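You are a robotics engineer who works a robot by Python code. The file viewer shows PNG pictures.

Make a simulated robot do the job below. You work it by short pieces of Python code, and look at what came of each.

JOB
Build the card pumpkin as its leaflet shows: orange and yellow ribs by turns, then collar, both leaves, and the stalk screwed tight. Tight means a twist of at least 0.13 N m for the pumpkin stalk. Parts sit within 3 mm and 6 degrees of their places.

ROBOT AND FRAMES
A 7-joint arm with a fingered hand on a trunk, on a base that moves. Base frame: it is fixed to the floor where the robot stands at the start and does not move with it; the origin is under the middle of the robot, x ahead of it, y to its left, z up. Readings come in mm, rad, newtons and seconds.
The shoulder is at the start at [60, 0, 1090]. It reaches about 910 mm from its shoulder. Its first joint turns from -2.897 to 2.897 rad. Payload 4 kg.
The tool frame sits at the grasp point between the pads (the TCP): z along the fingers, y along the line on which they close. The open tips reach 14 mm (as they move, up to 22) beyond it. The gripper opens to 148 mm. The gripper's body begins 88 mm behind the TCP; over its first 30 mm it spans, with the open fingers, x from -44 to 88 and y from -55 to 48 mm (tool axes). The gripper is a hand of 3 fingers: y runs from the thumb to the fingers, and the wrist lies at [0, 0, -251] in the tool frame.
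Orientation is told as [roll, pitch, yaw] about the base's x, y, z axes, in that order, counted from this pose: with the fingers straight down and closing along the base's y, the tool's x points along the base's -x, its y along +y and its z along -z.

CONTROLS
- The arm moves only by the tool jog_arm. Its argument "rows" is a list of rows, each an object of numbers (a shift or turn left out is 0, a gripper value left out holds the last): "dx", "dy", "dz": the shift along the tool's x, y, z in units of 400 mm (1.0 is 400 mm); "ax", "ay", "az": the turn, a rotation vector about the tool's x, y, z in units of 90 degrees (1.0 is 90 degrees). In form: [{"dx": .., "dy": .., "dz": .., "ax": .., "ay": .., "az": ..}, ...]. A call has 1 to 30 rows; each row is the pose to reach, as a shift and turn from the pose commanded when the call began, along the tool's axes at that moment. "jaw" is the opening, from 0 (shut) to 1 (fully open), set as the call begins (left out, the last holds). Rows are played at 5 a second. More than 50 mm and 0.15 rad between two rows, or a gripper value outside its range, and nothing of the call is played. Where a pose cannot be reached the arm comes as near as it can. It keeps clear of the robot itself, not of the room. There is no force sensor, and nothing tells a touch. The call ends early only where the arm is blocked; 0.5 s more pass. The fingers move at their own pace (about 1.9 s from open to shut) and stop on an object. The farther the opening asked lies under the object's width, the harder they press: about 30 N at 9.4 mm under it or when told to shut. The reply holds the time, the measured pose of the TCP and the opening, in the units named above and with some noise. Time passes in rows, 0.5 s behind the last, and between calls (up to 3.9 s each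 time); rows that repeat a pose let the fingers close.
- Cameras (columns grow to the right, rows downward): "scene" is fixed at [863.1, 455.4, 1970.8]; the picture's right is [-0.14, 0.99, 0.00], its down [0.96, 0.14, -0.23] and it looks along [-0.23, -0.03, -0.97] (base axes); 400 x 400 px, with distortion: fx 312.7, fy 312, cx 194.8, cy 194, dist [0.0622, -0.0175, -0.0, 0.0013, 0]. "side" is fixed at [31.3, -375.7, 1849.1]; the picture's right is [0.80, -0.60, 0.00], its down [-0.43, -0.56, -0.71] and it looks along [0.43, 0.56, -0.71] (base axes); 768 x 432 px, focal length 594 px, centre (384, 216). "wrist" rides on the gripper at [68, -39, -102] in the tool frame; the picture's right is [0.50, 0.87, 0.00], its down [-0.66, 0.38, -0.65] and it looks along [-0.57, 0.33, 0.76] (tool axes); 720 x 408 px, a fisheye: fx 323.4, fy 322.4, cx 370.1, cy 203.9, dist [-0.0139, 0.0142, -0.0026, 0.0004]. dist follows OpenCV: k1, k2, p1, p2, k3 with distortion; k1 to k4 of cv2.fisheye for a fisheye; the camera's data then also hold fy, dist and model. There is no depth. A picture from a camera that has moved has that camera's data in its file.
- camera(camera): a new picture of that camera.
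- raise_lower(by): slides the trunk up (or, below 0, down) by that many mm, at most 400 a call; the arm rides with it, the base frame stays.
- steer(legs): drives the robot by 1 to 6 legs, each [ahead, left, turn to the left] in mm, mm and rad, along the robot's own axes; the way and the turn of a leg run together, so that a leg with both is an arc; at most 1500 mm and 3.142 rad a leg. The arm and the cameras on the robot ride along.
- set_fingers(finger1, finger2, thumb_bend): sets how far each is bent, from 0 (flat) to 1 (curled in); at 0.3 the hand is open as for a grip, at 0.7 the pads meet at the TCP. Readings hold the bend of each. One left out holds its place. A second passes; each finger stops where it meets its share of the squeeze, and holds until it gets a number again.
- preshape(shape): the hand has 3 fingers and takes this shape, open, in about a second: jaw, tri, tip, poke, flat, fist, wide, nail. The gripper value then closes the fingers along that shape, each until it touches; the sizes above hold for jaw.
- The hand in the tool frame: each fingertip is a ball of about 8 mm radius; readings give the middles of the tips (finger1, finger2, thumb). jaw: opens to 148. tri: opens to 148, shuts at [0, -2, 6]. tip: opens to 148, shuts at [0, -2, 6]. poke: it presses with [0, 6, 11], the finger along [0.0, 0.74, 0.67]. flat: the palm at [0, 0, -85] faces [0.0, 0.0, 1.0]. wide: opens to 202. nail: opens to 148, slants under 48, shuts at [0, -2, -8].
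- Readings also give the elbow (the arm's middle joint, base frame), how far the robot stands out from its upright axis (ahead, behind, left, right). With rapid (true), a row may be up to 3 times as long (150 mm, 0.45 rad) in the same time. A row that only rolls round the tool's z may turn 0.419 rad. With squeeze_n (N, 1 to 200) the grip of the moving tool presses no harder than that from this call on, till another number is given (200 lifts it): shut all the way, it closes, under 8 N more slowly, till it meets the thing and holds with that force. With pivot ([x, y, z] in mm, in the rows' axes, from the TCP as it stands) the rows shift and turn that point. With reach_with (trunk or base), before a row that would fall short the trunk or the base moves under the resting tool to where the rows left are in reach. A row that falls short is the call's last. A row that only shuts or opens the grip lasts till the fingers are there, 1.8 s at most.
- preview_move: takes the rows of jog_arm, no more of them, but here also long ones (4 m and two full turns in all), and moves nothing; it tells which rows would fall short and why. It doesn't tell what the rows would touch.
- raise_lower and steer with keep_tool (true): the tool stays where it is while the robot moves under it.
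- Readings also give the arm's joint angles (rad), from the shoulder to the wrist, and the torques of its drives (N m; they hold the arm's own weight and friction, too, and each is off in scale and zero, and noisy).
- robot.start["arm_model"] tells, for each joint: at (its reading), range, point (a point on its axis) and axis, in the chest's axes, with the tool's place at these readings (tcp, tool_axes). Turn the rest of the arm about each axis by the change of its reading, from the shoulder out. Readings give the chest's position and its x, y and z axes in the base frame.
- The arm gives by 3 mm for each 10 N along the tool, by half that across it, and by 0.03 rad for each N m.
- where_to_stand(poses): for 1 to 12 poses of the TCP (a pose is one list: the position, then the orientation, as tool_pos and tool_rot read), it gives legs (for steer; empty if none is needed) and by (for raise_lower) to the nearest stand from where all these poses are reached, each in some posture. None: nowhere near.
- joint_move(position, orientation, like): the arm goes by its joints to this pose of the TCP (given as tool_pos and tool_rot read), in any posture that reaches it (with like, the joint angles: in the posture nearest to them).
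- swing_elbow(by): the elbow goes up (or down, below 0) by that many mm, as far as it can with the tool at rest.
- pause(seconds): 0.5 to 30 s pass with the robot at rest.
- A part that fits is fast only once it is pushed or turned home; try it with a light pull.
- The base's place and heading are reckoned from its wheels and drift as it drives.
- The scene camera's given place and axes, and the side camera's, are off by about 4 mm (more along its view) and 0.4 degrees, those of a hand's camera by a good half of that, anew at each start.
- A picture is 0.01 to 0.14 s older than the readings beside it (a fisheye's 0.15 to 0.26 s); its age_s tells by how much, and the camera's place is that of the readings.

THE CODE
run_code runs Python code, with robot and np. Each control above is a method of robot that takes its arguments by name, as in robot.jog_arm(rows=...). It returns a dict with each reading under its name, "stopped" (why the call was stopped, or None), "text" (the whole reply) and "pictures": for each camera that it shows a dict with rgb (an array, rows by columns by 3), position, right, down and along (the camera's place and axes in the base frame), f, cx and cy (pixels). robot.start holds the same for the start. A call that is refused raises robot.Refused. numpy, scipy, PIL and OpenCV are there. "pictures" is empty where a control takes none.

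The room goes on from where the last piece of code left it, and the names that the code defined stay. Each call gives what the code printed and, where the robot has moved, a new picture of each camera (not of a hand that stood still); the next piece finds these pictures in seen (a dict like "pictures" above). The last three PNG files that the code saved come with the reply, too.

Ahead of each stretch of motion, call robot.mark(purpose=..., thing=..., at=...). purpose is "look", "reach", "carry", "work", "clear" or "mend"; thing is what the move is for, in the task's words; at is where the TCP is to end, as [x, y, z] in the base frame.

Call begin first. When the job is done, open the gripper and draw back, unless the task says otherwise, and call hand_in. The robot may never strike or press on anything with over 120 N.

Request:
begin()

```text
The code runs in /workdir/runs/start0.
time_s: 0.0
tool_pos: [387.6, 0.8, 1085.6]
tool_rot: [-0.001, 0.001, 0.0]
width: 147.8
shape: jaw
bend: [0.3, 0.3, 0.3]
fingertips: [[70.7, 40.8, 5.4], [-71.1, 41.0, 6.2], [-0.4, -81.9, 5.7]]
joint angles: [-0.264, -0.066, -0.248, 2.03, -0.017, 1.175, -1.546]
joint torques: [-0.05, -4.55, 0.04, -5.54, 0.01, -0.01, 0.05]
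elbow: [76.0, -3.2, 1428.4]
trunk travel left (down, up): [-525.0, 65.0]
robot x, y, heading: [0.6, -0.2, -0.002]
stands out: [470.0, 285.0, 335.0, 261.0]
chest position: [0.0, -0.0, 1089.6]
chest axes: [[1.0, 0.0, 0.0], [0.0, 1.0, -0.0001], [0.0, 0.0001, 1.0]]
at 0 s; pictures: scene, wrist, side
```

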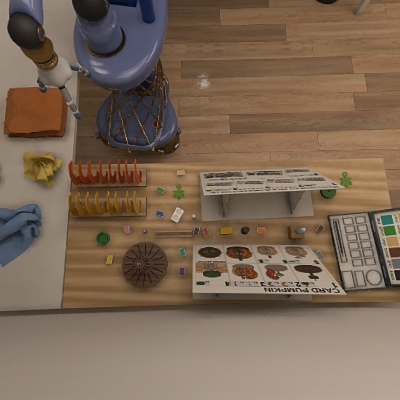

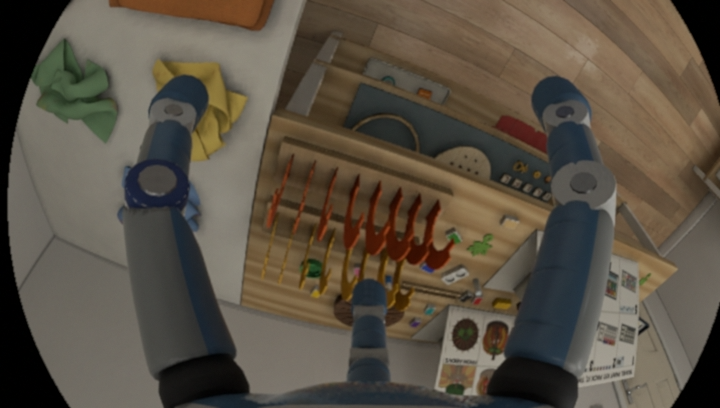

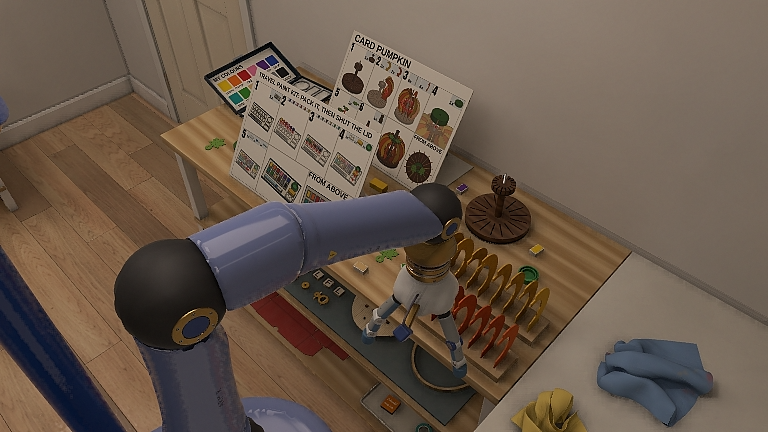

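```python
from PIL import Image
import cv2, os
print(robot.start.keys())
for k,v in robot.start.items():
    if k not in('pictures','text'): print(k, v)
for k,p in robot.start['pictures'].items():
    print(k,{a:b for a,b in p.items() if a!='rgb'})
def crop(p,box,s,name):
    im=Image.fromarray(p['rgb'] if isinstance(p,dict) else p).crop(box)
    im=im.resize((int(im.width*s),int(im.height*s)),Image.LANCZOS); im.save(name)
P=robot.start['pictures']
crop(P['side'],(330,20,490,200),6,'a.png')
crop(P['scene'],(60,140,260,310),5,'b.png')
crop(P['scene'],(185,235,355,305),7,'c.png')
print(os.getcwd())
```

```text
dict_keys(['stopped', 'text', 'time_s', 'tool_pos', 'tool_rot', 'width', 'shape', 'bend', 'fingertips', 'joint angles', 'joint torques', 'elbow', 'trunk travel left (down, up)', 'robot x, y, heading', 'stands out', 'chest position', 'chest axes', 'pictures', 'arm_model'])
stopped None
time_s 0.0
tool_pos [387.6, 0.8, 1085.6]
tool_rot [-0.001, 0.001, 0.0]
width 147.8
shape jaw
bend [0.3, 0.3, 0.3]
fingertips [[70.7, 40.8, 5.4], [-71.1, 41.0, 6.2], [-0.4, -81.9, 5.7]]
joint angles [-0.264, -0.066, -0.248, 2.03, -0.017, 1.175, -1.546]
joint torques [-0.05, -4.55, 0.04, -5.54, 0.01, -0.01, 0.05]
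elbow [76.0, -3.2, 1428.4]
trunk travel left (down, up) [-525.0, 65.0]
robot x, y, heading [0.6, -0.2, -0.002]
stands out [470.0, 285.0, 335.0, 261.0]
chest position [0.0, -0.0, 1089.6]
chest axes [[1.0, 0.0, 0.0], [0.0, 1.0, -0.0001], [0.0, 0.0001, 1.0]]
arm_model {'at': [-0.26424, -0.06597, -0.24766, 2.03052, -0.01745, 1.1753, -1.54706], 'range': [[-2.86234, 2.86234], [-1.46608, 2.05949], [-2.56563, 2.56563], [0.03491, 2.56563], [-2.86234, 2.86234], [-2.00713, 2.00713], [-3.00197, 3.00197]], 'point': [[60.0, -0.1, -161.7], [60.0, -0.1, 0.2], [53.6, -1.8, 101.0], [75.0, -5.3, 338.4], [184.6, -3.3, 332.2], [387.4, 1.5, 247.4], [387.4, 1.5, 177.4]], 'axis': [[0.0, 0.0001, -1.0], [-0.2611, 0.9653, 0.0001], [-0.0636, -0.0173, 0.9978], [-0.0171, 0.9997, 0.0162], [0.9225, 0.022, -0.3854], [-0.0238, 0.9997, 0.0002], [-0.0002, 0.0001, -1.0]], 'slides': [False, False, False, False, False, False, False], 'tcp': [387.4, 1.6, -3.3], 'tool_axes': [[-1.0, 0.0, 0.0002], [0.0, 1.0, 0.0001], [-0.0002, 0.0001, -1.0]]}
scene {'position': array([ 863.1,  455.4, 1970.8]), 'right': array([-0.1426,  0.9898,  0.    ]), 'down': array([ 0.9634,  0.1388, -0.2292]), 'along': array([-0.2269, -0.0327, -0.9734]), 'f': 312.7, 'cx': 194.8, 'cy': 194.0, 'fy': 312.0, 'dist': array([ 0.0622, -0.0175, -0.    ,  0.0013,  0.    ]), 'model': 'radial', 'age_s': 0.085}
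wrist {'position': array([ 320.5,  -37.4, 1187.7]), 'right': array([-0.5   ,  0.866 , -0.0012]), 'down': array([0.6553, 0.3793, 0.6532]), 'along': array([ 0.5662,  0.3258, -0.7571]), 'f': 323.4, 'cx': 370.1, 'cy': 203.9, 'fy': 322.4, 'dist': array([-0.0139,  0.0142, -0.0026,  0.0004]), 'model': 'fisheye', 'age_s': 0.227}
side {'position': array([  31.3, -375.7, 1849.1]), 'right': array([ 0.7982, -0.6024,  0.    ]), 'down': array([-0.4256, -0.564 , -0.7076]), 'along': array([ 0.4263,  0.5648, -0.7066]), 'f': 593.5, 'cx': 384.0, 'cy': 216.0, 'age_s': 0.092}
/workdir/runs/start0
at 0 s; pictures: a.png, b.png, c.png
```

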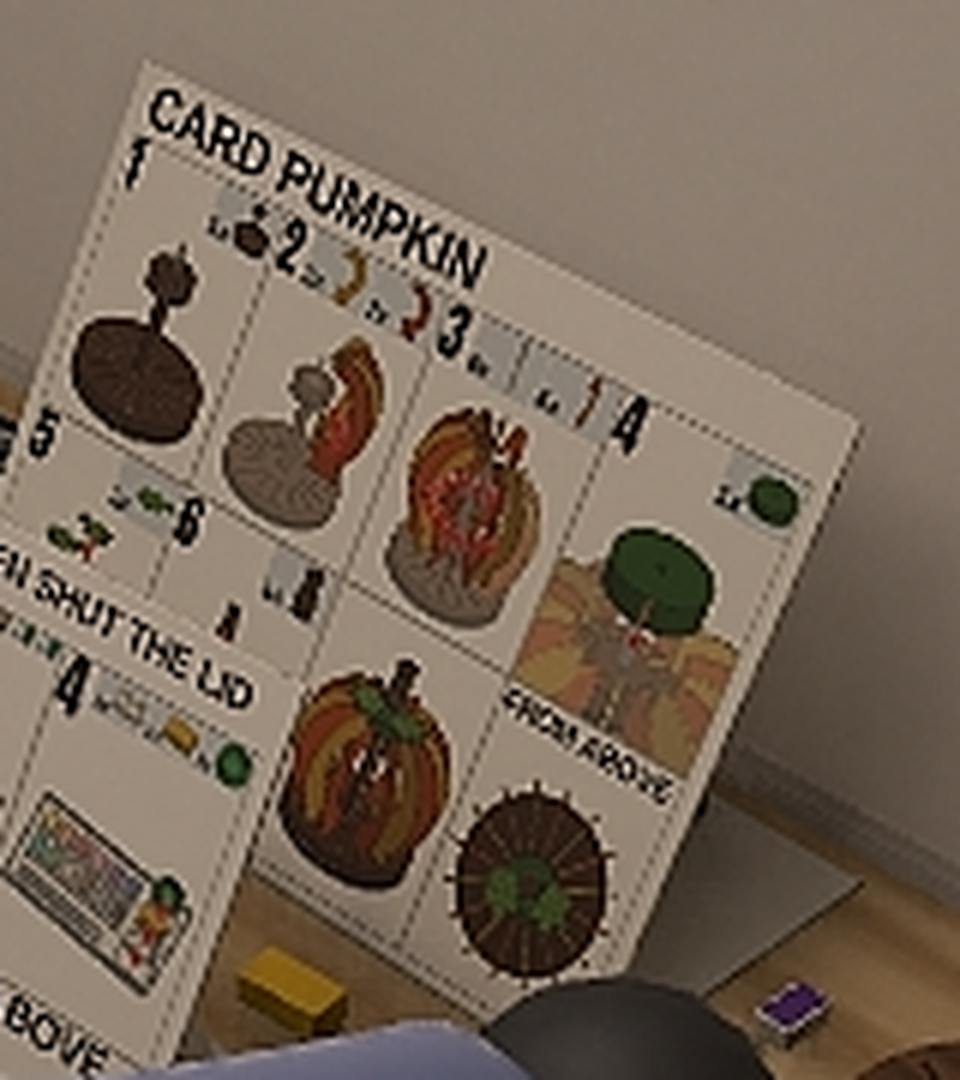

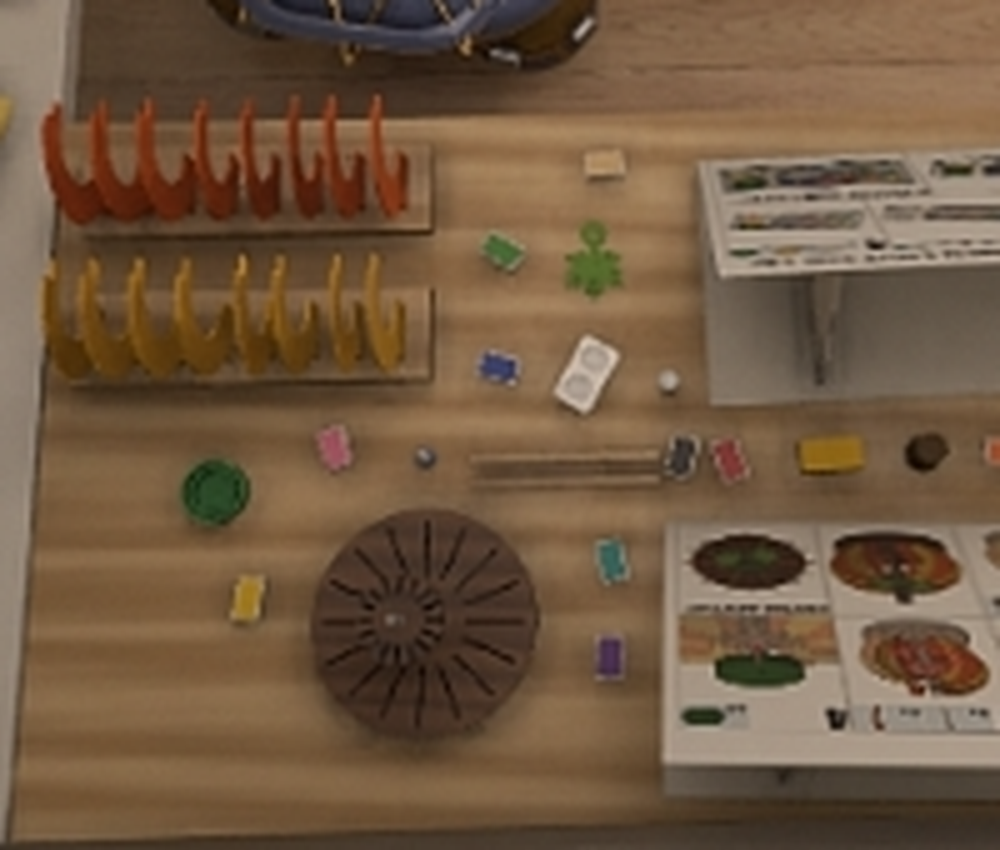

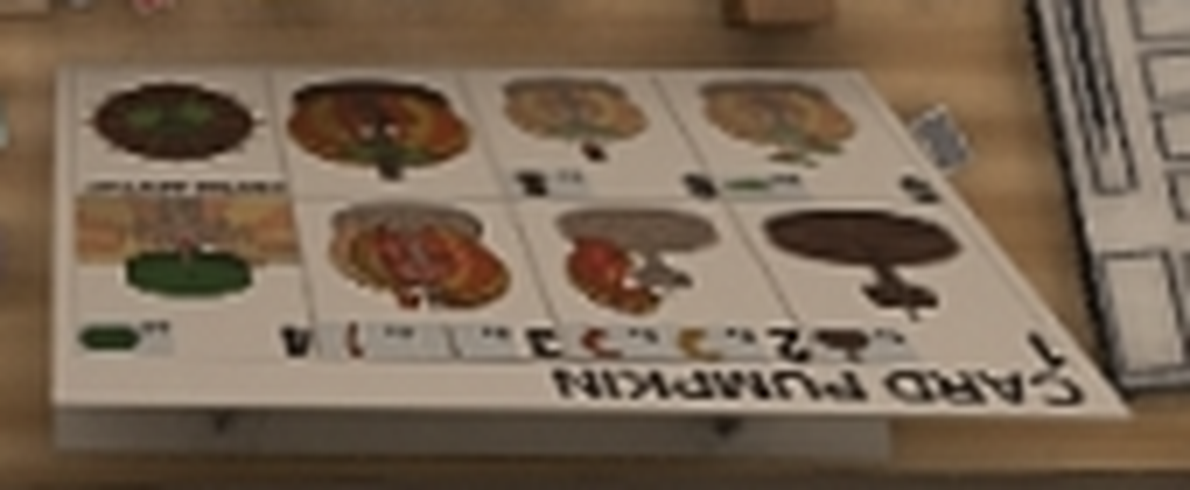

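```python
def getpic(cam):
    r=robot.camera(camera=cam); return r['pictures'][cam]
def avgpic(cam,n=8):
    ps=[getpic(cam) for i in range(n)]
    p=dict(ps[-1]); p['f32']=np.mean([q['rgb'].astype(np.float32) for q in ps],0); p['rgb']=np.clip(p['f32']+.5,0,255).astype(np.uint8)
    return p
def proj(p,X):
    X=np.atleast_2d(np.array(X,float))-p['position']
    x=X@p['right']; y=X@p['down']; z=X@p['along']
    m=p.get('model'); fy=p.get('fy',p['f'])
    if m=='fisheye':
        r=np.hypot(x,y); th=np.arctan2(r,z); k=p['dist']
        td=th*(1+k[0]*th**2+k[1]*th**4+k[2]*th**6+k[3]*th**8); s=td/np.maximum(r,1e-9)
        a,b=x*s,y*s
    else:
        a,b=x/z,y/z
        if m=='radial':
            k1,k2,p1,p2,k3=p['dist']; r2=a*a+b*b; c=1+k1*r2+k2*r2**2+k3*r2**3
            a,b=a*c+2*p1*a*b+p2*(r2+2*a*a), b*c+p1*(r2+2*b*b)+2*p2*a*b
    return np.stack([p['cx']+p['f']*a,p['cy']+fy*b],1)
def ray(p,uv):
    uv=np.atleast_2d(np.array(uv,float)); fy=p.get('fy',p['f'])
    a=(uv[:,0]-p['cx'])/p['f']; b=(uv[:,1]-p['cy'])/fy; m=p.get('model')
    if m=='fisheye':
        td=np.hypot(a,b); th=td.copy(); k=p['dist']
        for i in range(12): th=td/(1+k[0]*th**2+k[1]*th**4+k[2]*th**6+k[3]*th**8)
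        s=np.sin(th)/np.maximum(td,1e-9); d=np.stack([a*s,b*s,np.cos(th)],1)
    else:
        if m=='radial':
            k1,k2,p1,p2,k3=p['dist']; a0,b0=a.copy(),b.copy()
            for i in range(12):
                r2=a*a+b*b; c=1+k1*r2+k2*r2**2+k3*r2**3
                a,b=(a0-2*p1*a*b-p2*(r2+2*a*a))/c,(b0-p1*(r2+2*b*b)-2*p2*a*b)/c
        d=np.stack([a,b,np.ones_like(a)],1)
    D=d@np.array([p['right'],p['down'],p['along']]); return D/np.linalg.norm(D,axis=1,keepdims=True)
def onz(p,uv,z):
    D=ray(p,uv); t=(z-p['position'][2])/D[:,2]; return p['position']+D*t[:,None]
def tri(obs):
    A=np.zeros((3,3)); b=np.zeros(3)
    for p,uv in obs:
        d=ray(p,uv)[0]; M=np.eye(3)-np.outer(d,d); A+=M; b+=M@p['position']
    X=np.linalg.solve(A,b); return X,[np.round(proj(p,X)[0]-np.array(uv),1) for p,uv in obs]
np.set_printoptions(precision=2,suppress=True,linewidth=160)
S0=avgpic('scene',12); D0=avgpic('side',12); W0=avgpic('wrist',12)
print(robot.camera(camera='side')['time_s'])
def gcrop(p,box,s,name,gain=1.3,grid=10,pts=None,gamma=1.0):
    from PIL import ImageDraw
    a=p.get('f32',p['rgb']).astype(np.float32)
    x0,y0,x1,y1=box
    M=np.array([[s,0,(0.5-x0)*s-0.5],[0,s,(0.5-y0)*s-0.5]],float)
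    a=cv2.warpAffine(a,M,(int((x1-x0)*s),int((y1-y0)*s)),flags=cv2.INTER_CUBIC)
    a=255*np.clip(a*gain/255,0,1)**gamma
    im=Image.fromarray(np.clip(a,0,255).astype(np.uint8)); d=ImageDraw.Draw(im)
    if grid:
        for x in range(-(-x0//grid)*grid,x1,grid):
            X=(x-x0+.5)*s; d.line([X,0,X,8],fill=(0,255,255)); d.text((X+2,8),str(x),fill=(0,255,255))
        for y in range(-(-y0//grid)*grid,y1,grid):
            Y=(y-y0+.5)*s; d.line([0,Y,8,Y],fill=(0,255,255)); d.text((10,Y-4),str(y),fill=(0,255,255))
    if pts is not None:
        for u,v in pts:
            X=(u-x0+.5)*s;Y=(v-y0+.5)*s; d.ellipse([X-1.5,Y-1.5,X+1.5,Y+1.5],fill=(0,255,255))
    if name: im.save(name)
    return im
gcrop(D0,(420,160,570,390),5,'a.png',gain=1.6)
gcrop(W0,(230,120,530,340),4,'b.png',gain=1.6,grid=20)
gcrop(S0,(60,150,200,300),7,'c.png',gain=1.5)
```

```text
Traceback (most recent call last):
  File "code2", line 46, in <module>
    print(robot.camera(camera='side')['time_s'])
          ~~~~~~~~~~~~~~~~~~~~~~~~~~~^^^^^^^^^^
KeyError: 'time_s'
at 0 s; pictures: none, as the robot has not moved
```

```python
def gcrop(p,box,s,name,gain=1.3,grid=10,pts=None,gamma=1.0):
    from PIL import ImageDraw
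    a=p.get('f32',p['rgb']).astype(np.float32)
    x0,y0,x1,y1=[int(v) for v in box]
    M=np.array([[s,0,(0.5-x0)*s-0.5],[0,s,(0.5-y0)*s-0.5]],float)
    a=cv2.warpAffine(a,M,(int((x1-x0)*s),int((y1-y0)*s)),flags=cv2.INTER_CUBIC)
    a=255*np.clip(a*gain/255,0,1)**gamma
    im=Image.fromarray(np.clip(a,0,255).astype(np.uint8)); d=ImageDraw.Draw(im)
    if grid:
        for x in range(-(-x0//grid)*grid,x1,grid):
            X=(x-x0+.5)*s; d.line([X,0,X,8],fill=(0,255,255)); d.text((X+2,8),str(x),fill=(0,255,255))
        for y in range(-(-y0//grid)*grid,y1,grid):
            Y=(y-y0+.5)*s; d.line([0,Y,8,Y],fill=(0,255,255)); d.text((10,Y-4),str(y),fill=(0,255,255))
    if pts is not None:
        for u,v in pts:
            X=(u-x0+.5)*s;Y=(v-y0+.5)*s; d.ellipse([X-1.5,Y-1.5,X+1.5,Y+1.5],fill=(0,255,255))
    if name: im.save(name)
    return im
gcrop(D0,(420,160,570,390),5,'a.png',gain=1.6)
gcrop(W0,(230,120,530,340),4,'b.png',gain=1.6,grid=20)
gcrop(S0,(60,150,200,300),7,'c.png',gain=1.5)
```

```text
at 0 s; pictures: a.png, b.png, c.png
```

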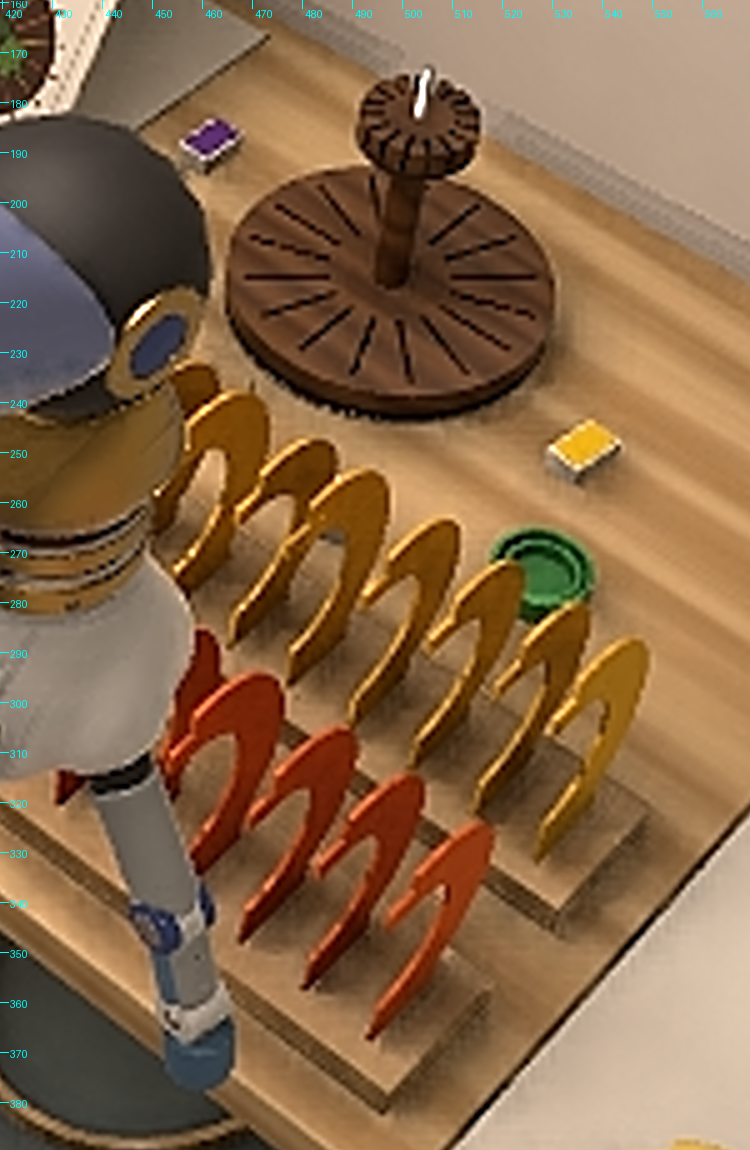

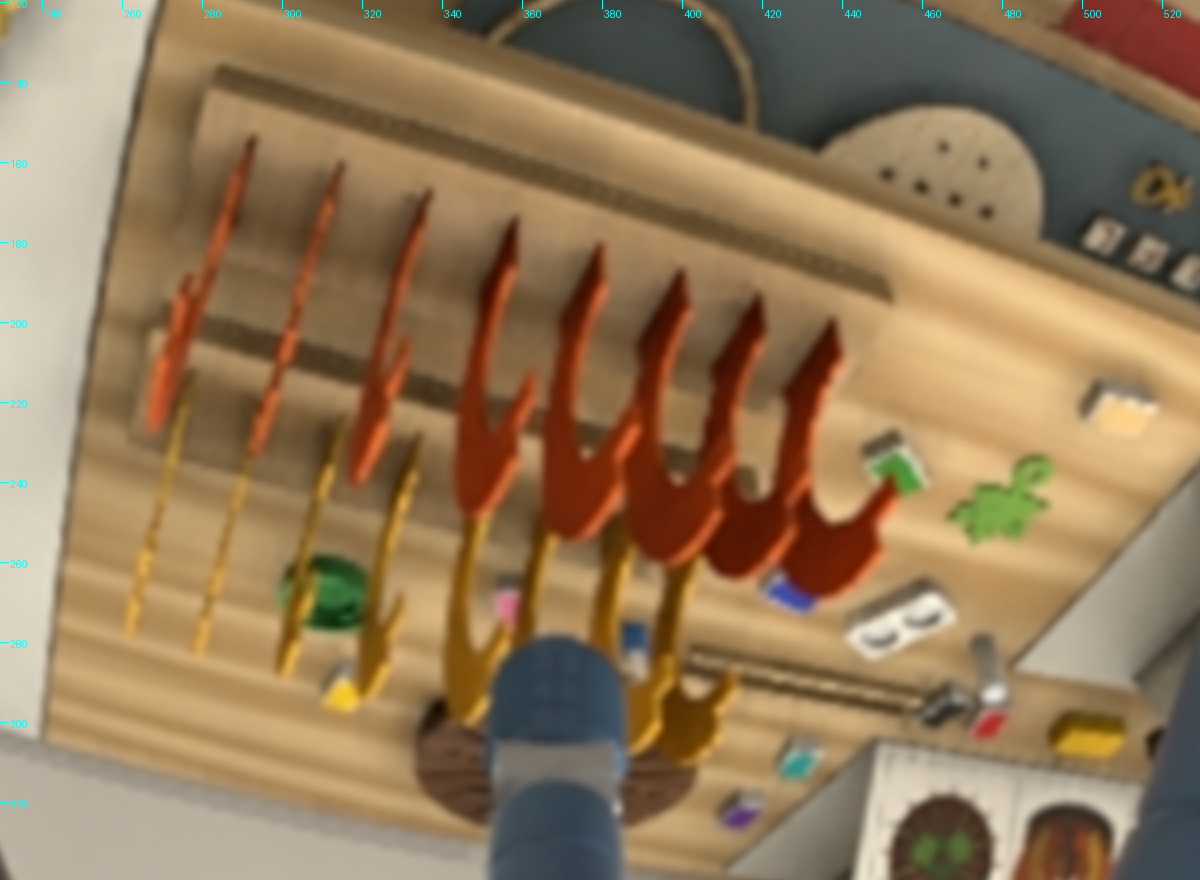

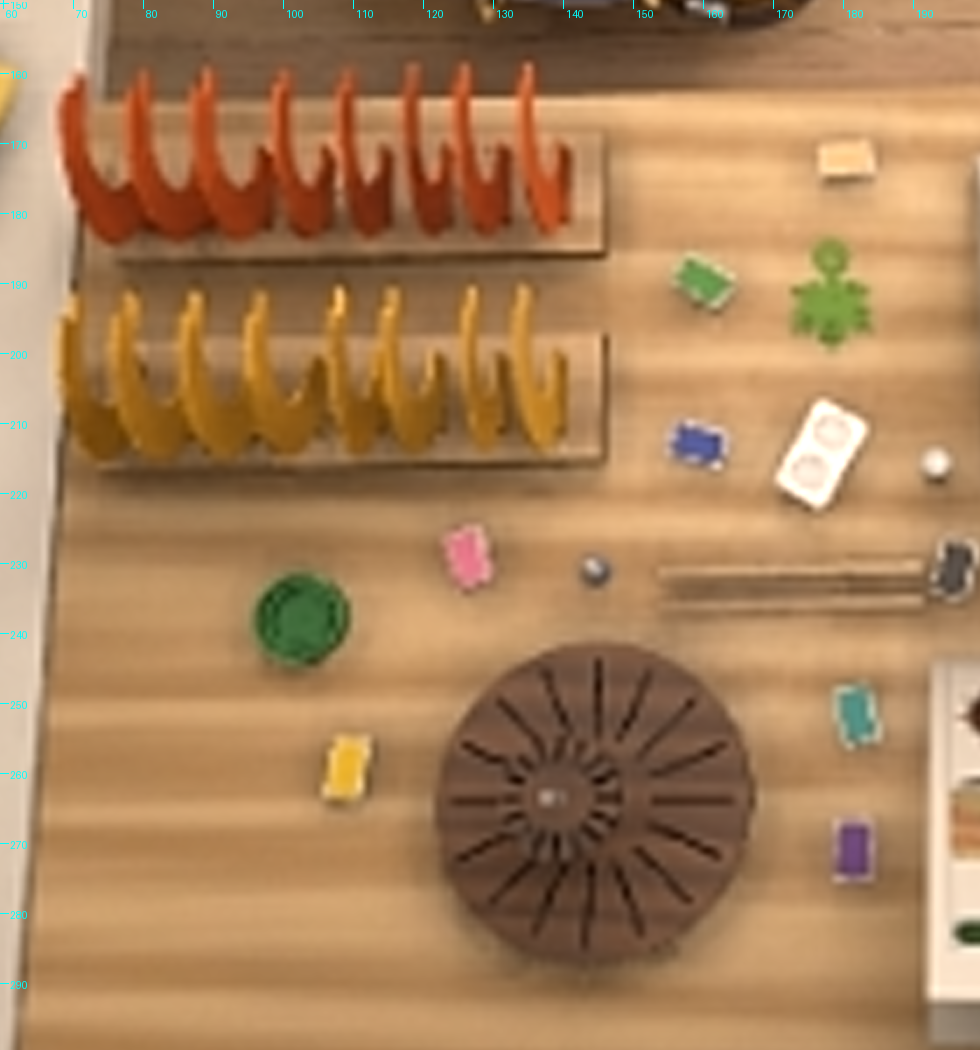

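```python
gcrop(S0,(190,155,400,305),6,'a.png',gain=1.5)
gcrop(D0,(150,30,480,260),4,'b.png',gain=1.5,grid=20)
# rectify leaflet from side
src=np.float32([[354,30],[473.5,89.5],[426,200],[316,133]])
dst=np.float32([[0,0],[1400,0],[1400,1000],[0,1000]])
H=cv2.getPerspectiveTransform(src,dst)
a=cv2.warpPerspective(D0['f32'],H,(1400,1100),flags=cv2.INTER_LANCZOS4)
Image.fromarray(np.clip(a*1.45,0,255).astype(np.uint8)).save('c.png')
```

```text
at 0 s; pictures: a.png, b.png, c.png
```

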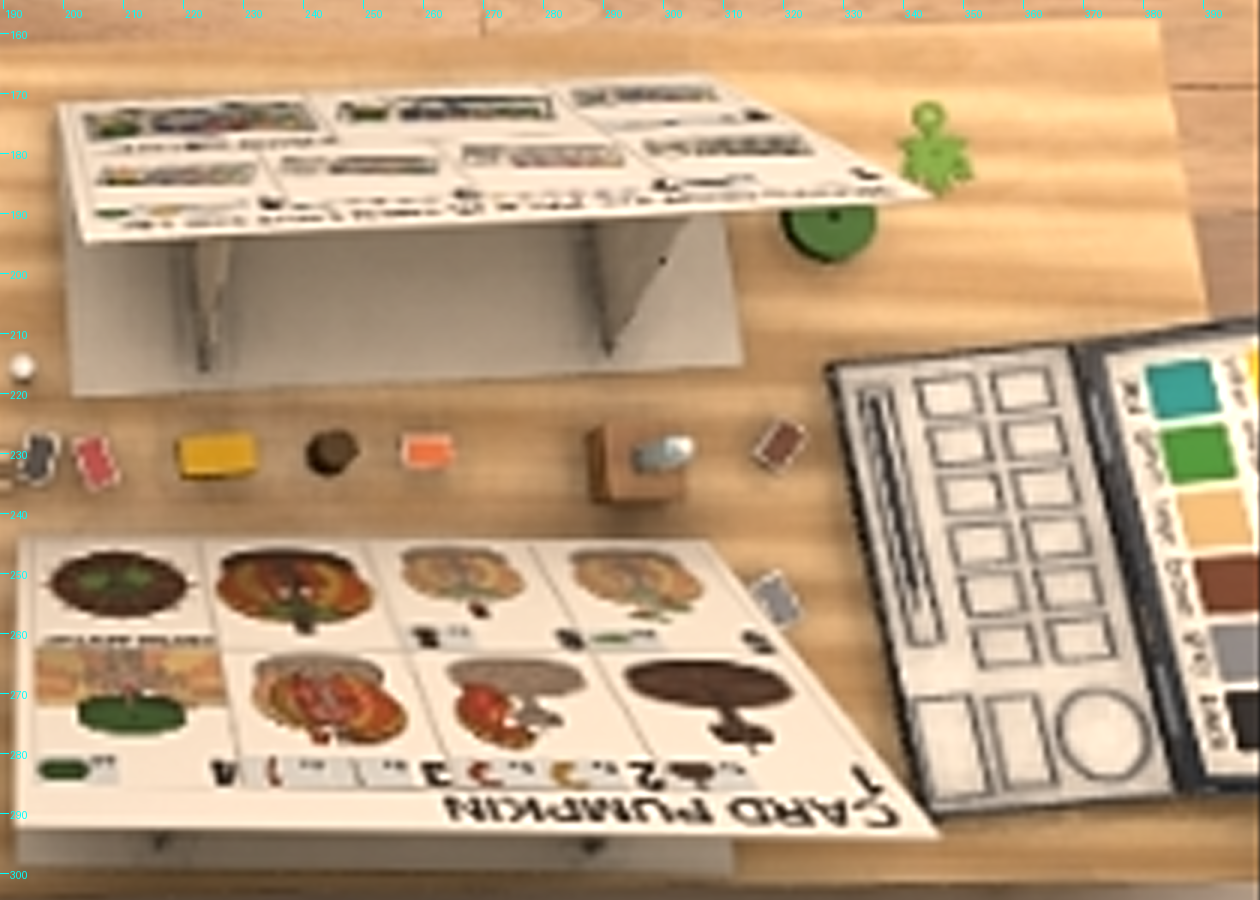

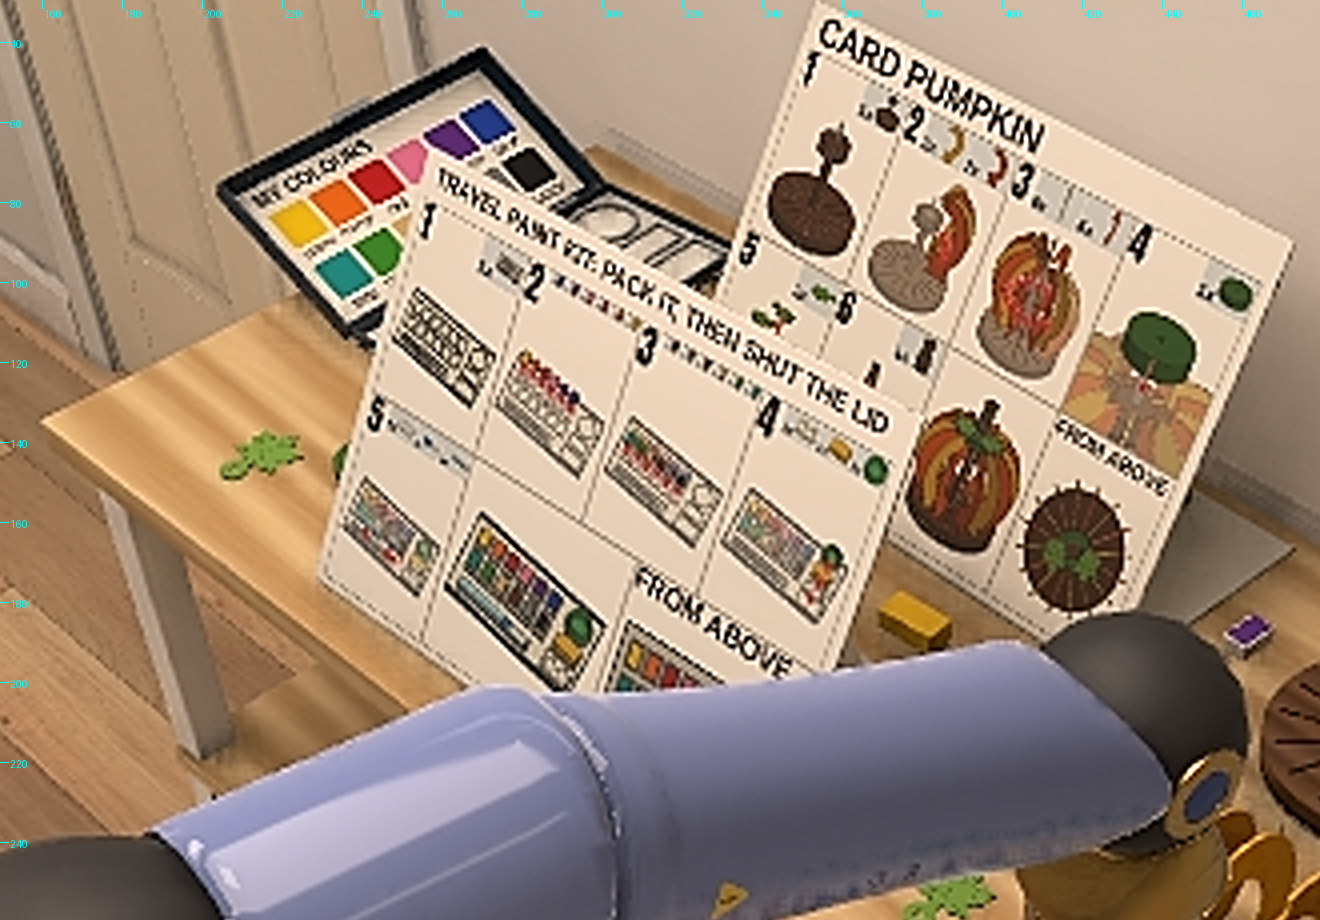

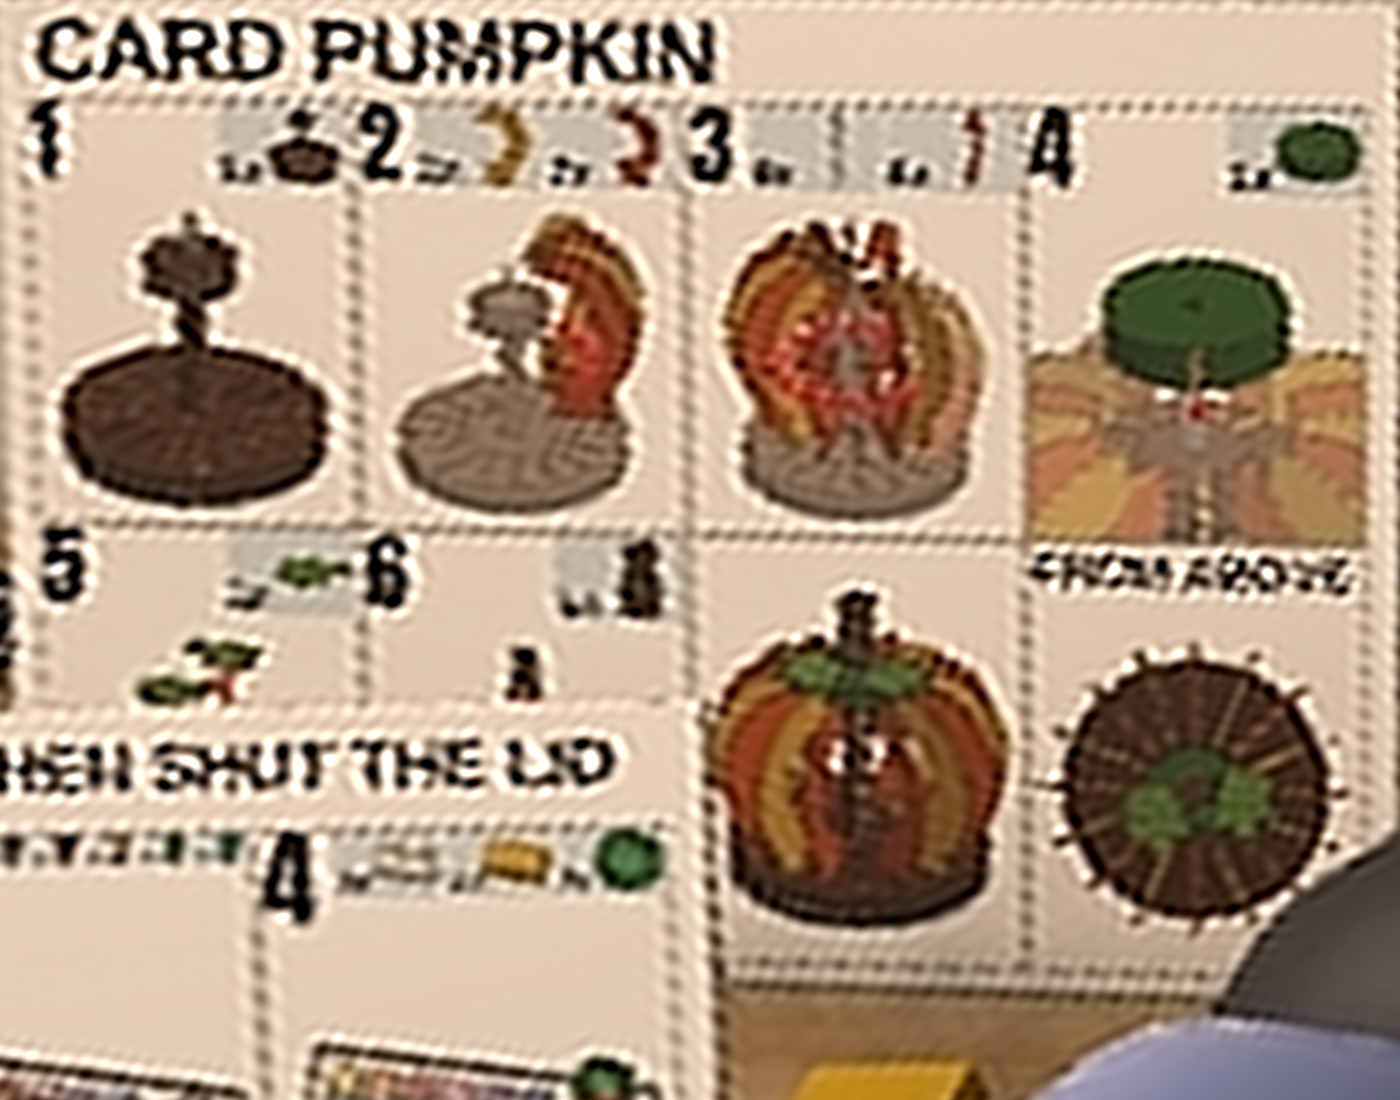

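```python
for n,a,b in [('pin top',(137.7,263.3),(505.3,173.3)),('hub',(139.2,263.7),(503.3,182.3)),('disc',(144.2,263.8),(497.8,215.5)),('yel pan',(108.8,259),(536.5,248.3)),('purple',(181.3,270.7),(462,186.8)),('leaf2 ring',(343.7,173.7),(207.2,146.8)),('corner',(381.7,157.3),(159.5,135)),('pot',(102.3,237.8),(528.3,273)),('leaflet top R',(192,292),(473.5,89.5)),('leaflet top L',(346,293.7),(354,30)),('paint top L',(345,187),(256.5,66)),('paint top R',(203.3,194.3),(379.5,131.5)),('paint bot L',(306.5,166.5),(228.5,173.5)),('sponge',(225.5,230),(378,182))]:
    print(n,*tri([(S0,a),(D0,b)]))
```

```text
pin top [873.69 277.1  959.95] [array([ 0.5, -0.4]), array([0.9, 0. ])]
hub [874.17 277.56 931.86] [array([ 0.7, -0.5]), array([1.1, 0. ])]
disc [873.96 276.02 824.45] [array([ 0.4, -0.3]), array([0.7, 0. ])]
yel pan [874.44 147.35 818.75] [array([ 0.6, -0.4]), array([ 1.1, -0. ])]
purple [878.98 410.28 819.17] [array([ 0.4, -0.3]), array([0.6, 0.1])]
leaf2 ring [429.58 970.18 809.17] [array([ 0.7, -0.6]), array([1.1, 0.5])]
corner [ 343.84 1108.44  806.52] [array([ 0.4, -0.3]), array([0.5, 0.3])]
pot [803.99 107.71 818.41] [array([ 0.5, -0.3]), array([0.9, 0. ])]
leaflet top R [ 927.16  457.75 1068.75] [array([ 0.4, -0.3]), array([0.5, 0. ])]
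leaflet top L [ 869.61  870.54 1066.45] [array([-0., -0.]), array([0., 0.])]
paint top L [ 567.73  859.73 1068.6 ] [array([ 0.4, -0.4]), array([0.6, 0.3])]
paint top R [ 648.67  452.6  1073.82] [array([ 0.9, -0.8]), array([1.6, 0.3])]
paint bot L [423.01 827.28 813.54] [array([ 0.3, -0.3]), array([0.6, 0.2])]
sponge [712.64 548.96 825.95] [array([ 0.5, -0.4]), array([0.9, 0.2])]
at 0 s; pictures: none, as the robot has not moved
```

```python
gcrop(D0,(470,275,560,390),10,'a.png',gain=1.6)
gcrop(W0,(250,125,460,310),6,'b.png',gain=1.7,grid=10)
gcrop(S0,(60,0,220,180),6,'c.png',gain=1.6)
```

```text
at 0 s; pictures: a.png, b.png, c.png
```

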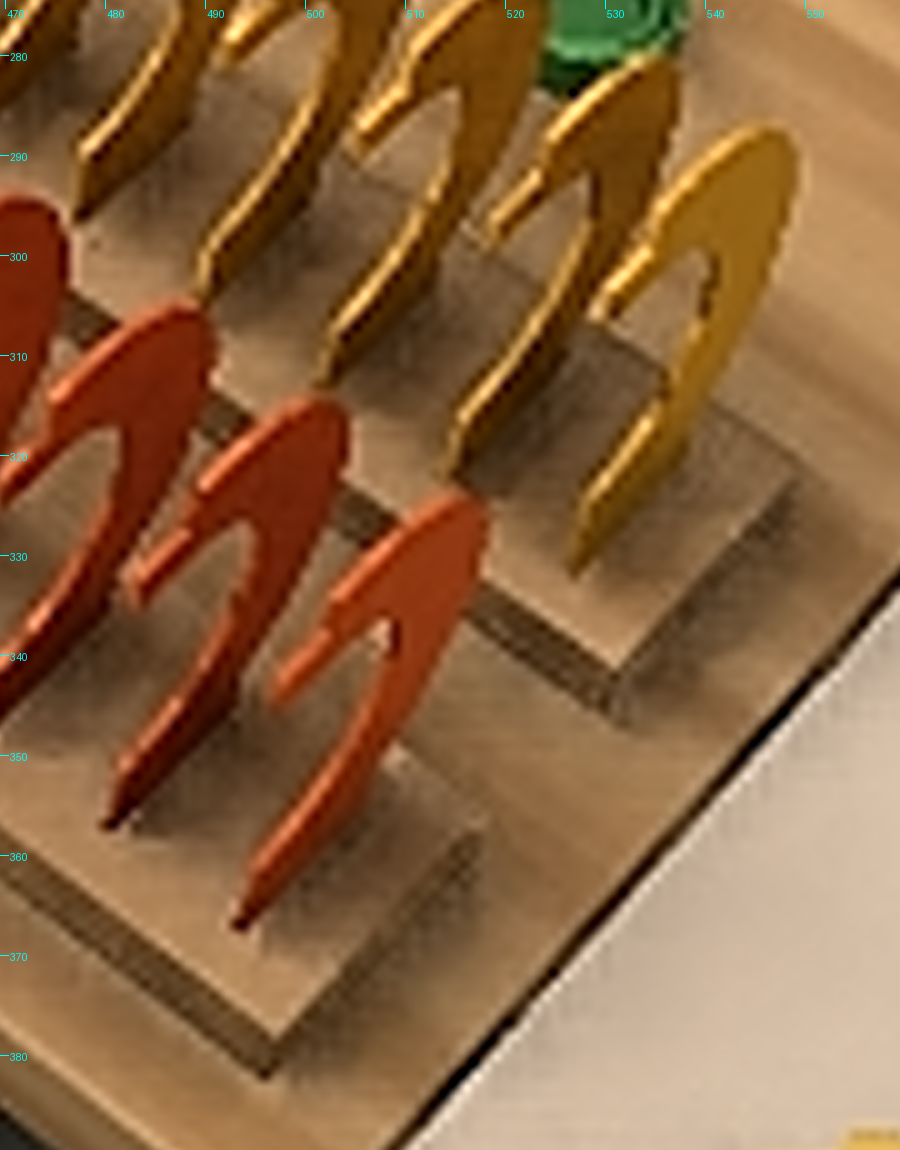

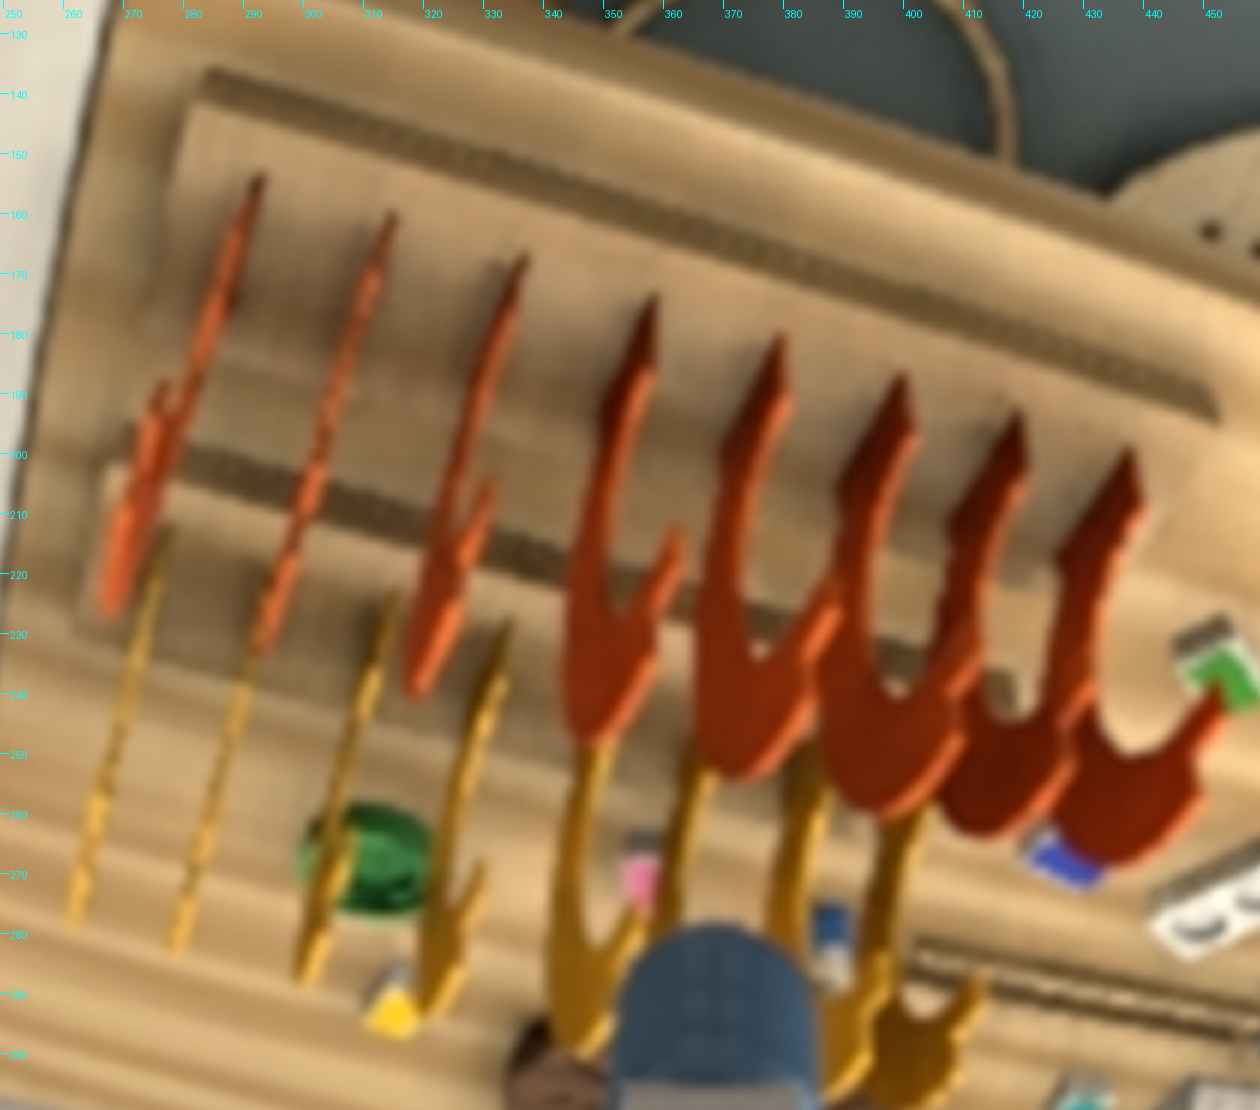

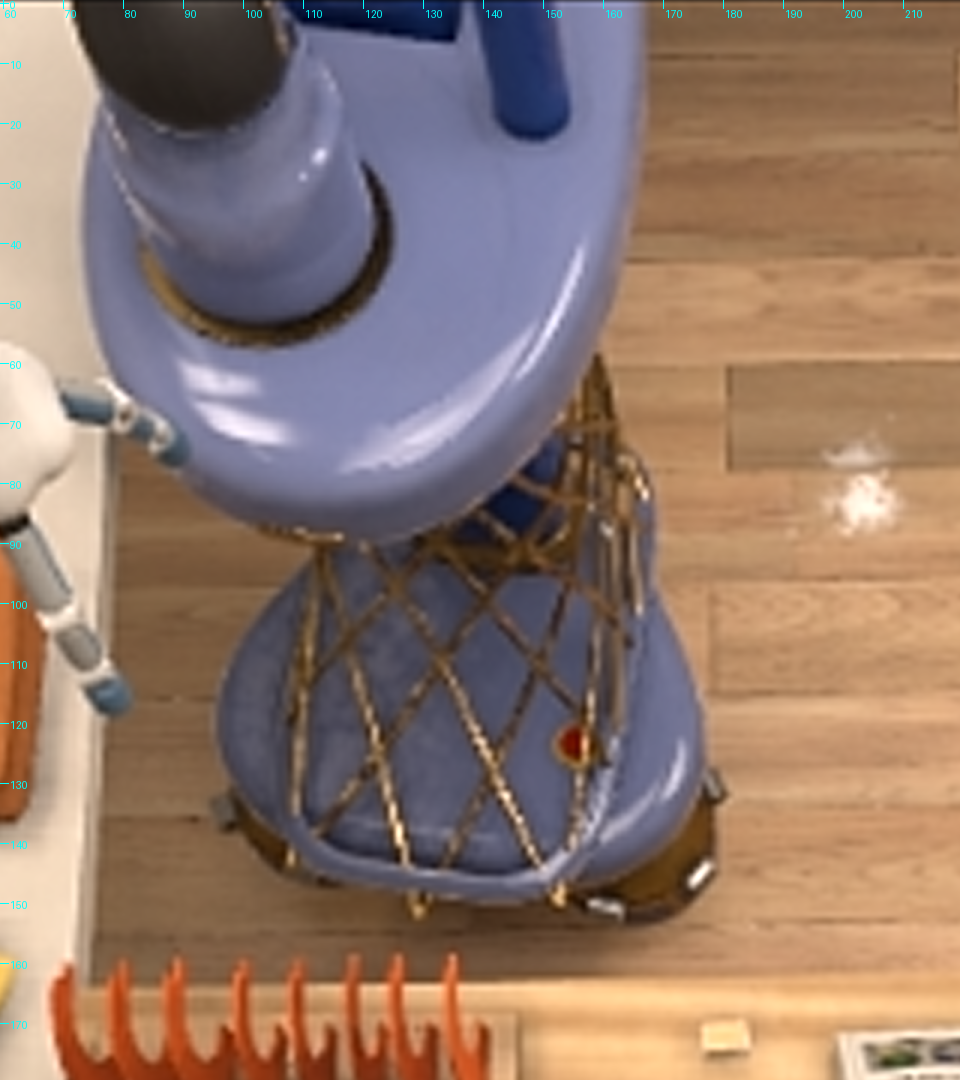

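```python
for n,o in [('O1 foot',[(D0,(493.3,367)),(W0,(292.7,153.3))]),('O2 foot',[(D0,(480.3,357)),(W0,(314.7,159.8))]),('O1 tip top',[(D0,(496.8,343.3)),(W0,(275,193)),(S0,(70.5,160.3))]),
  ('O1 step',[(D0,(502.8,334.8)),(W0,(270.5,209))]),('O8 foot',[(S0,(140,170.3)),(W0,(437.7,199.3))]),('O8 tip',[(S0,(134.8,158.8)),(W0,(453,239))]),('O4 foot',[(S0,(106,170.5)),(W0,(379.5,180.3))]),
  ('rack corner',[(D0,(497.3,377.8)),(W0,(282,141.5))]),('rack corner bot',[(D0,(496,382.3)),(W0,(283.5,135.3))]),('yrack corner',[(D0,(531.5,341.5)),(W0,(267.5,201.5))]),('Y1 foot',[(D0,(527,332)),(W0,(277,213))]),
  ('leaf1 ring',[(S0,(178.2,186.2)),(W0,(488,236.5))]),('purple',[(S0,(181.3,270.7)),(D0,(462,186.8)),(W0,(414.5,322.5))]),('yel pan',[(S0,(108.8,259)),(D0,(536.5,248.3)),(W0,(314.7,293.5))])]:
    print(n,*tri(o))
print('base front',onz(S0,[(168,153),(178,145),(110,146),(140,149)],100), onz(S0,[(129,151),(152,149)],350))
print('table edge',onz(S0,[(80,163.7),(140,163.3),(200,162.3),(300,159.8),(381.7,157.3),(75,164),(62,300)],808))
```

```text
O1 foot [571.35 -15.18 818.09] [array([-0.1,  0.3]), array([-0. ,  0.5])]
O2 foot [566.28  16.24 818.38] [array([-0.1,  0.4]), array([-0. ,  0.6])]
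O1 tip top [558.1  -22.72 923.56] [array([1.6, 0.2]), array([-2.5,  0.5]), array([ 1.6, -0.5])]
O1 step [572.05 -18.08 933.03] [array([0. , 0.1]), array([0. , 0.2])]
O8 foot [533.09 197.87 827.9 ] [array([ 0.4, -0.3]), array([-1.2,  0.2])]
O8 tip [520.09 193.45 920.84] [array([ 0.5, -0.4]), array([-1.8,  0.3])]
O4 foot [547.56  88.22 843.55] [array([ 4.2, -2.1]), array([-12.6,   2.4])]
rack corner [562.68 -35.59 815.  ] [array([-0.1,  0.2]), array([-0.1,  0.4])]
rack corner bot [559.55 -37.32 803.83] [array([-0.1,  0.2]), array([-0.1,  0.3])]
yrack corner [677.53 -18.32 813.47] [array([0. , 0.3]), array([0.1, 0.3])]
Y1 foot [683.31   1.52 821.67] [array([-0. , -0.5]), array([-0.3, -0.6])]
leaf1 ring [568.53 349.59 805.22] [array([ 0.3, -0.3]), array([-0.9,  0.2])]
purple [879.68 410.59 814.42] [array([ 0.5, -0.1]), array([0.6, 1.2]), array([0.2, 1. ])]
yel pan [874.61 147.22 816.4 ] [array([ 0.7, -0.4]), array([1. , 0.7]), array([-0.1,  0.7])]
base front [[ 186.57  186.34  100.  ]
 [ 124.1   240.68  100.  ]
 [ 193.45 -184.84  100.  ]
 [ 185.65    6.36  100.  ]] [[296.42   8.97 350.  ]
 [266.63 131.51 350.  ]]
table edge [[ 535.79  -41.99  808.  ]
 [ 500.45  186.99  808.  ]
 [ 462.8   418.25  808.  ]
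 [ 398.22  801.51  808.  ]
 [ 345.88 1106.26  808.  ]
 [ 539.79  -60.63  808.  ]
 [1034.92   11.77  808.  ]]
at 0 s; pictures: none, as the robot has not moved
```

```python
from PIL import ImageDraw
def unfold(p,O,eu,ev,ur,vr,s=5,gain=1.6,grid=10,poly=None,gamma=1.0):
    O=np.array(O,float);eu=np.array(eu,float);ev=np.array(ev,float)
    us=ur[0]+(np.arange(int((ur[1]-ur[0])*s))+.5)/s; vs=vr[1]-(np.arange(int((vr[1]-vr[0])*s))+.5)/s
    U,V=np.meshgrid(us,vs); X=O+U[...,None]*eu+V[...,None]*ev
    uv=proj(p,X.reshape(-1,3)).reshape(*U.shape,2).astype(np.float32)
    a=cv2.remap(p.get('f32',p['rgb']).astype(np.float32),uv[...,0],uv[...,1],cv2.INTER_CUBIC)
    a=255*np.clip(a*gain/255,0,1)**gamma
    im=Image.fromarray(a.astype(np.uint8)); d=ImageDraw.Draw(im)
    if grid:
        for u in np.arange(np.ceil(ur[0]/grid)*grid,ur[1],grid):
            x=(u-ur[0])*s; d.line([x,0,x,6],fill=(0,255,255)); d.text((x+2,6),'%g'%u,fill=(0,255,255))
            for v in np.arange(np.ceil(vr[0]/grid)*grid,vr[1],grid):
                y=(vr[1]-v)*s; d.point([x,y],fill=(0,255,255)); d.point([x+1,y],fill=(0,255,255))
        for v in np.arange(np.ceil(vr[0]/grid)*grid,vr[1],grid):
            y=(vr[1]-v)*s; d.line([0,y,6,y],fill=(0,255,255)); d.text((8,y-5),'%g'%v,fill=(0,255,255))
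    if poly is not None:
        for pl in poly: d.line([((u-ur[0])*s,(vr[1]-v)*s) for u,v in pl],fill=(255,0,255))
    return im
def hcat(ims,name=None):
    W=sum(i.width for i in ims);H=max(i.height for i in ims); o=Image.new('RGB',(W,H)); x=0
    for i in ims: o.paste(i,(x,0)); x+=i.width
    if name:o.save(name)
    return o
def vcat(ims,name=None):
    W=max(i.width for i in ims);H=sum(i.height for i in ims); o=Image.new('RGB',(W,H)); y=0
    for i in ims: o.paste(i,(0,y)); y+=i.height
    if name:o.save(name)
    return o
ta=np.radians(8.6); ex=np.array([np.cos(ta),np.sin(ta),0]); ey=np.array([-np.sin(ta),np.cos(ta),0]); ez=np.array([0,0,1.])
print(onz(W0,[(292.7,153.3),(314.7,159.8),(336.7,166.8),(358.5,173.5),(379.5,180.3),(399.8,186.7),(419,193),(437.7,199.3)],817))
f8=onz(W0,[(437.7,199.3)],817)[0]; f1=onz(D0,[(493.3,367)],817)[0]; fy1=onz(D0,[(527,332)],817)[0]; f3=onz(D0,[(467.8,347.5)],817)[0]
f1s=onz(S0,[(140,170.3)],817)[0]
hcat([unfold(W0,f8*[1,1,0],ex,ez,(-30,80),(800,950),4),unfold(D0,f3*[1,1,0],ex,ez,(-30,80),(800,950),4),unfold(D0,fy1*[1,1,0],ex,ez,(-30,80),(800,950),4)],'a.png')
hcat([unfold(S0,(874,277,824),-ey,ex,(-100,100),(-100,100),3.5,gain=2),unfold(D0,(874,277,824),-ey,ex,(-100,100),(-100,100),3.5,gain=2)],'b.png')
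hcat([unfold(S0,(874,277,932),-ey,ex,(-40,40),(-40,40),8,gain=2),unfold(D0,(874,277,932),-ey,ex,(-40,40),(-40,40),8,gain=2)],'c.png')
```

```text
[[571.34 -15.4  817.  ]
 [566.31  16.02 817.  ]
 [561.87  47.89 817.  ]
 [556.89  79.73 817.  ]
 [552.37 111.42 817.  ]
 [547.45 142.91 817.  ]
 [542.87 174.17 817.  ]
 [538.32 206.31 817.  ]]
at 0 s; pictures: a.png, b.png, c.png
```

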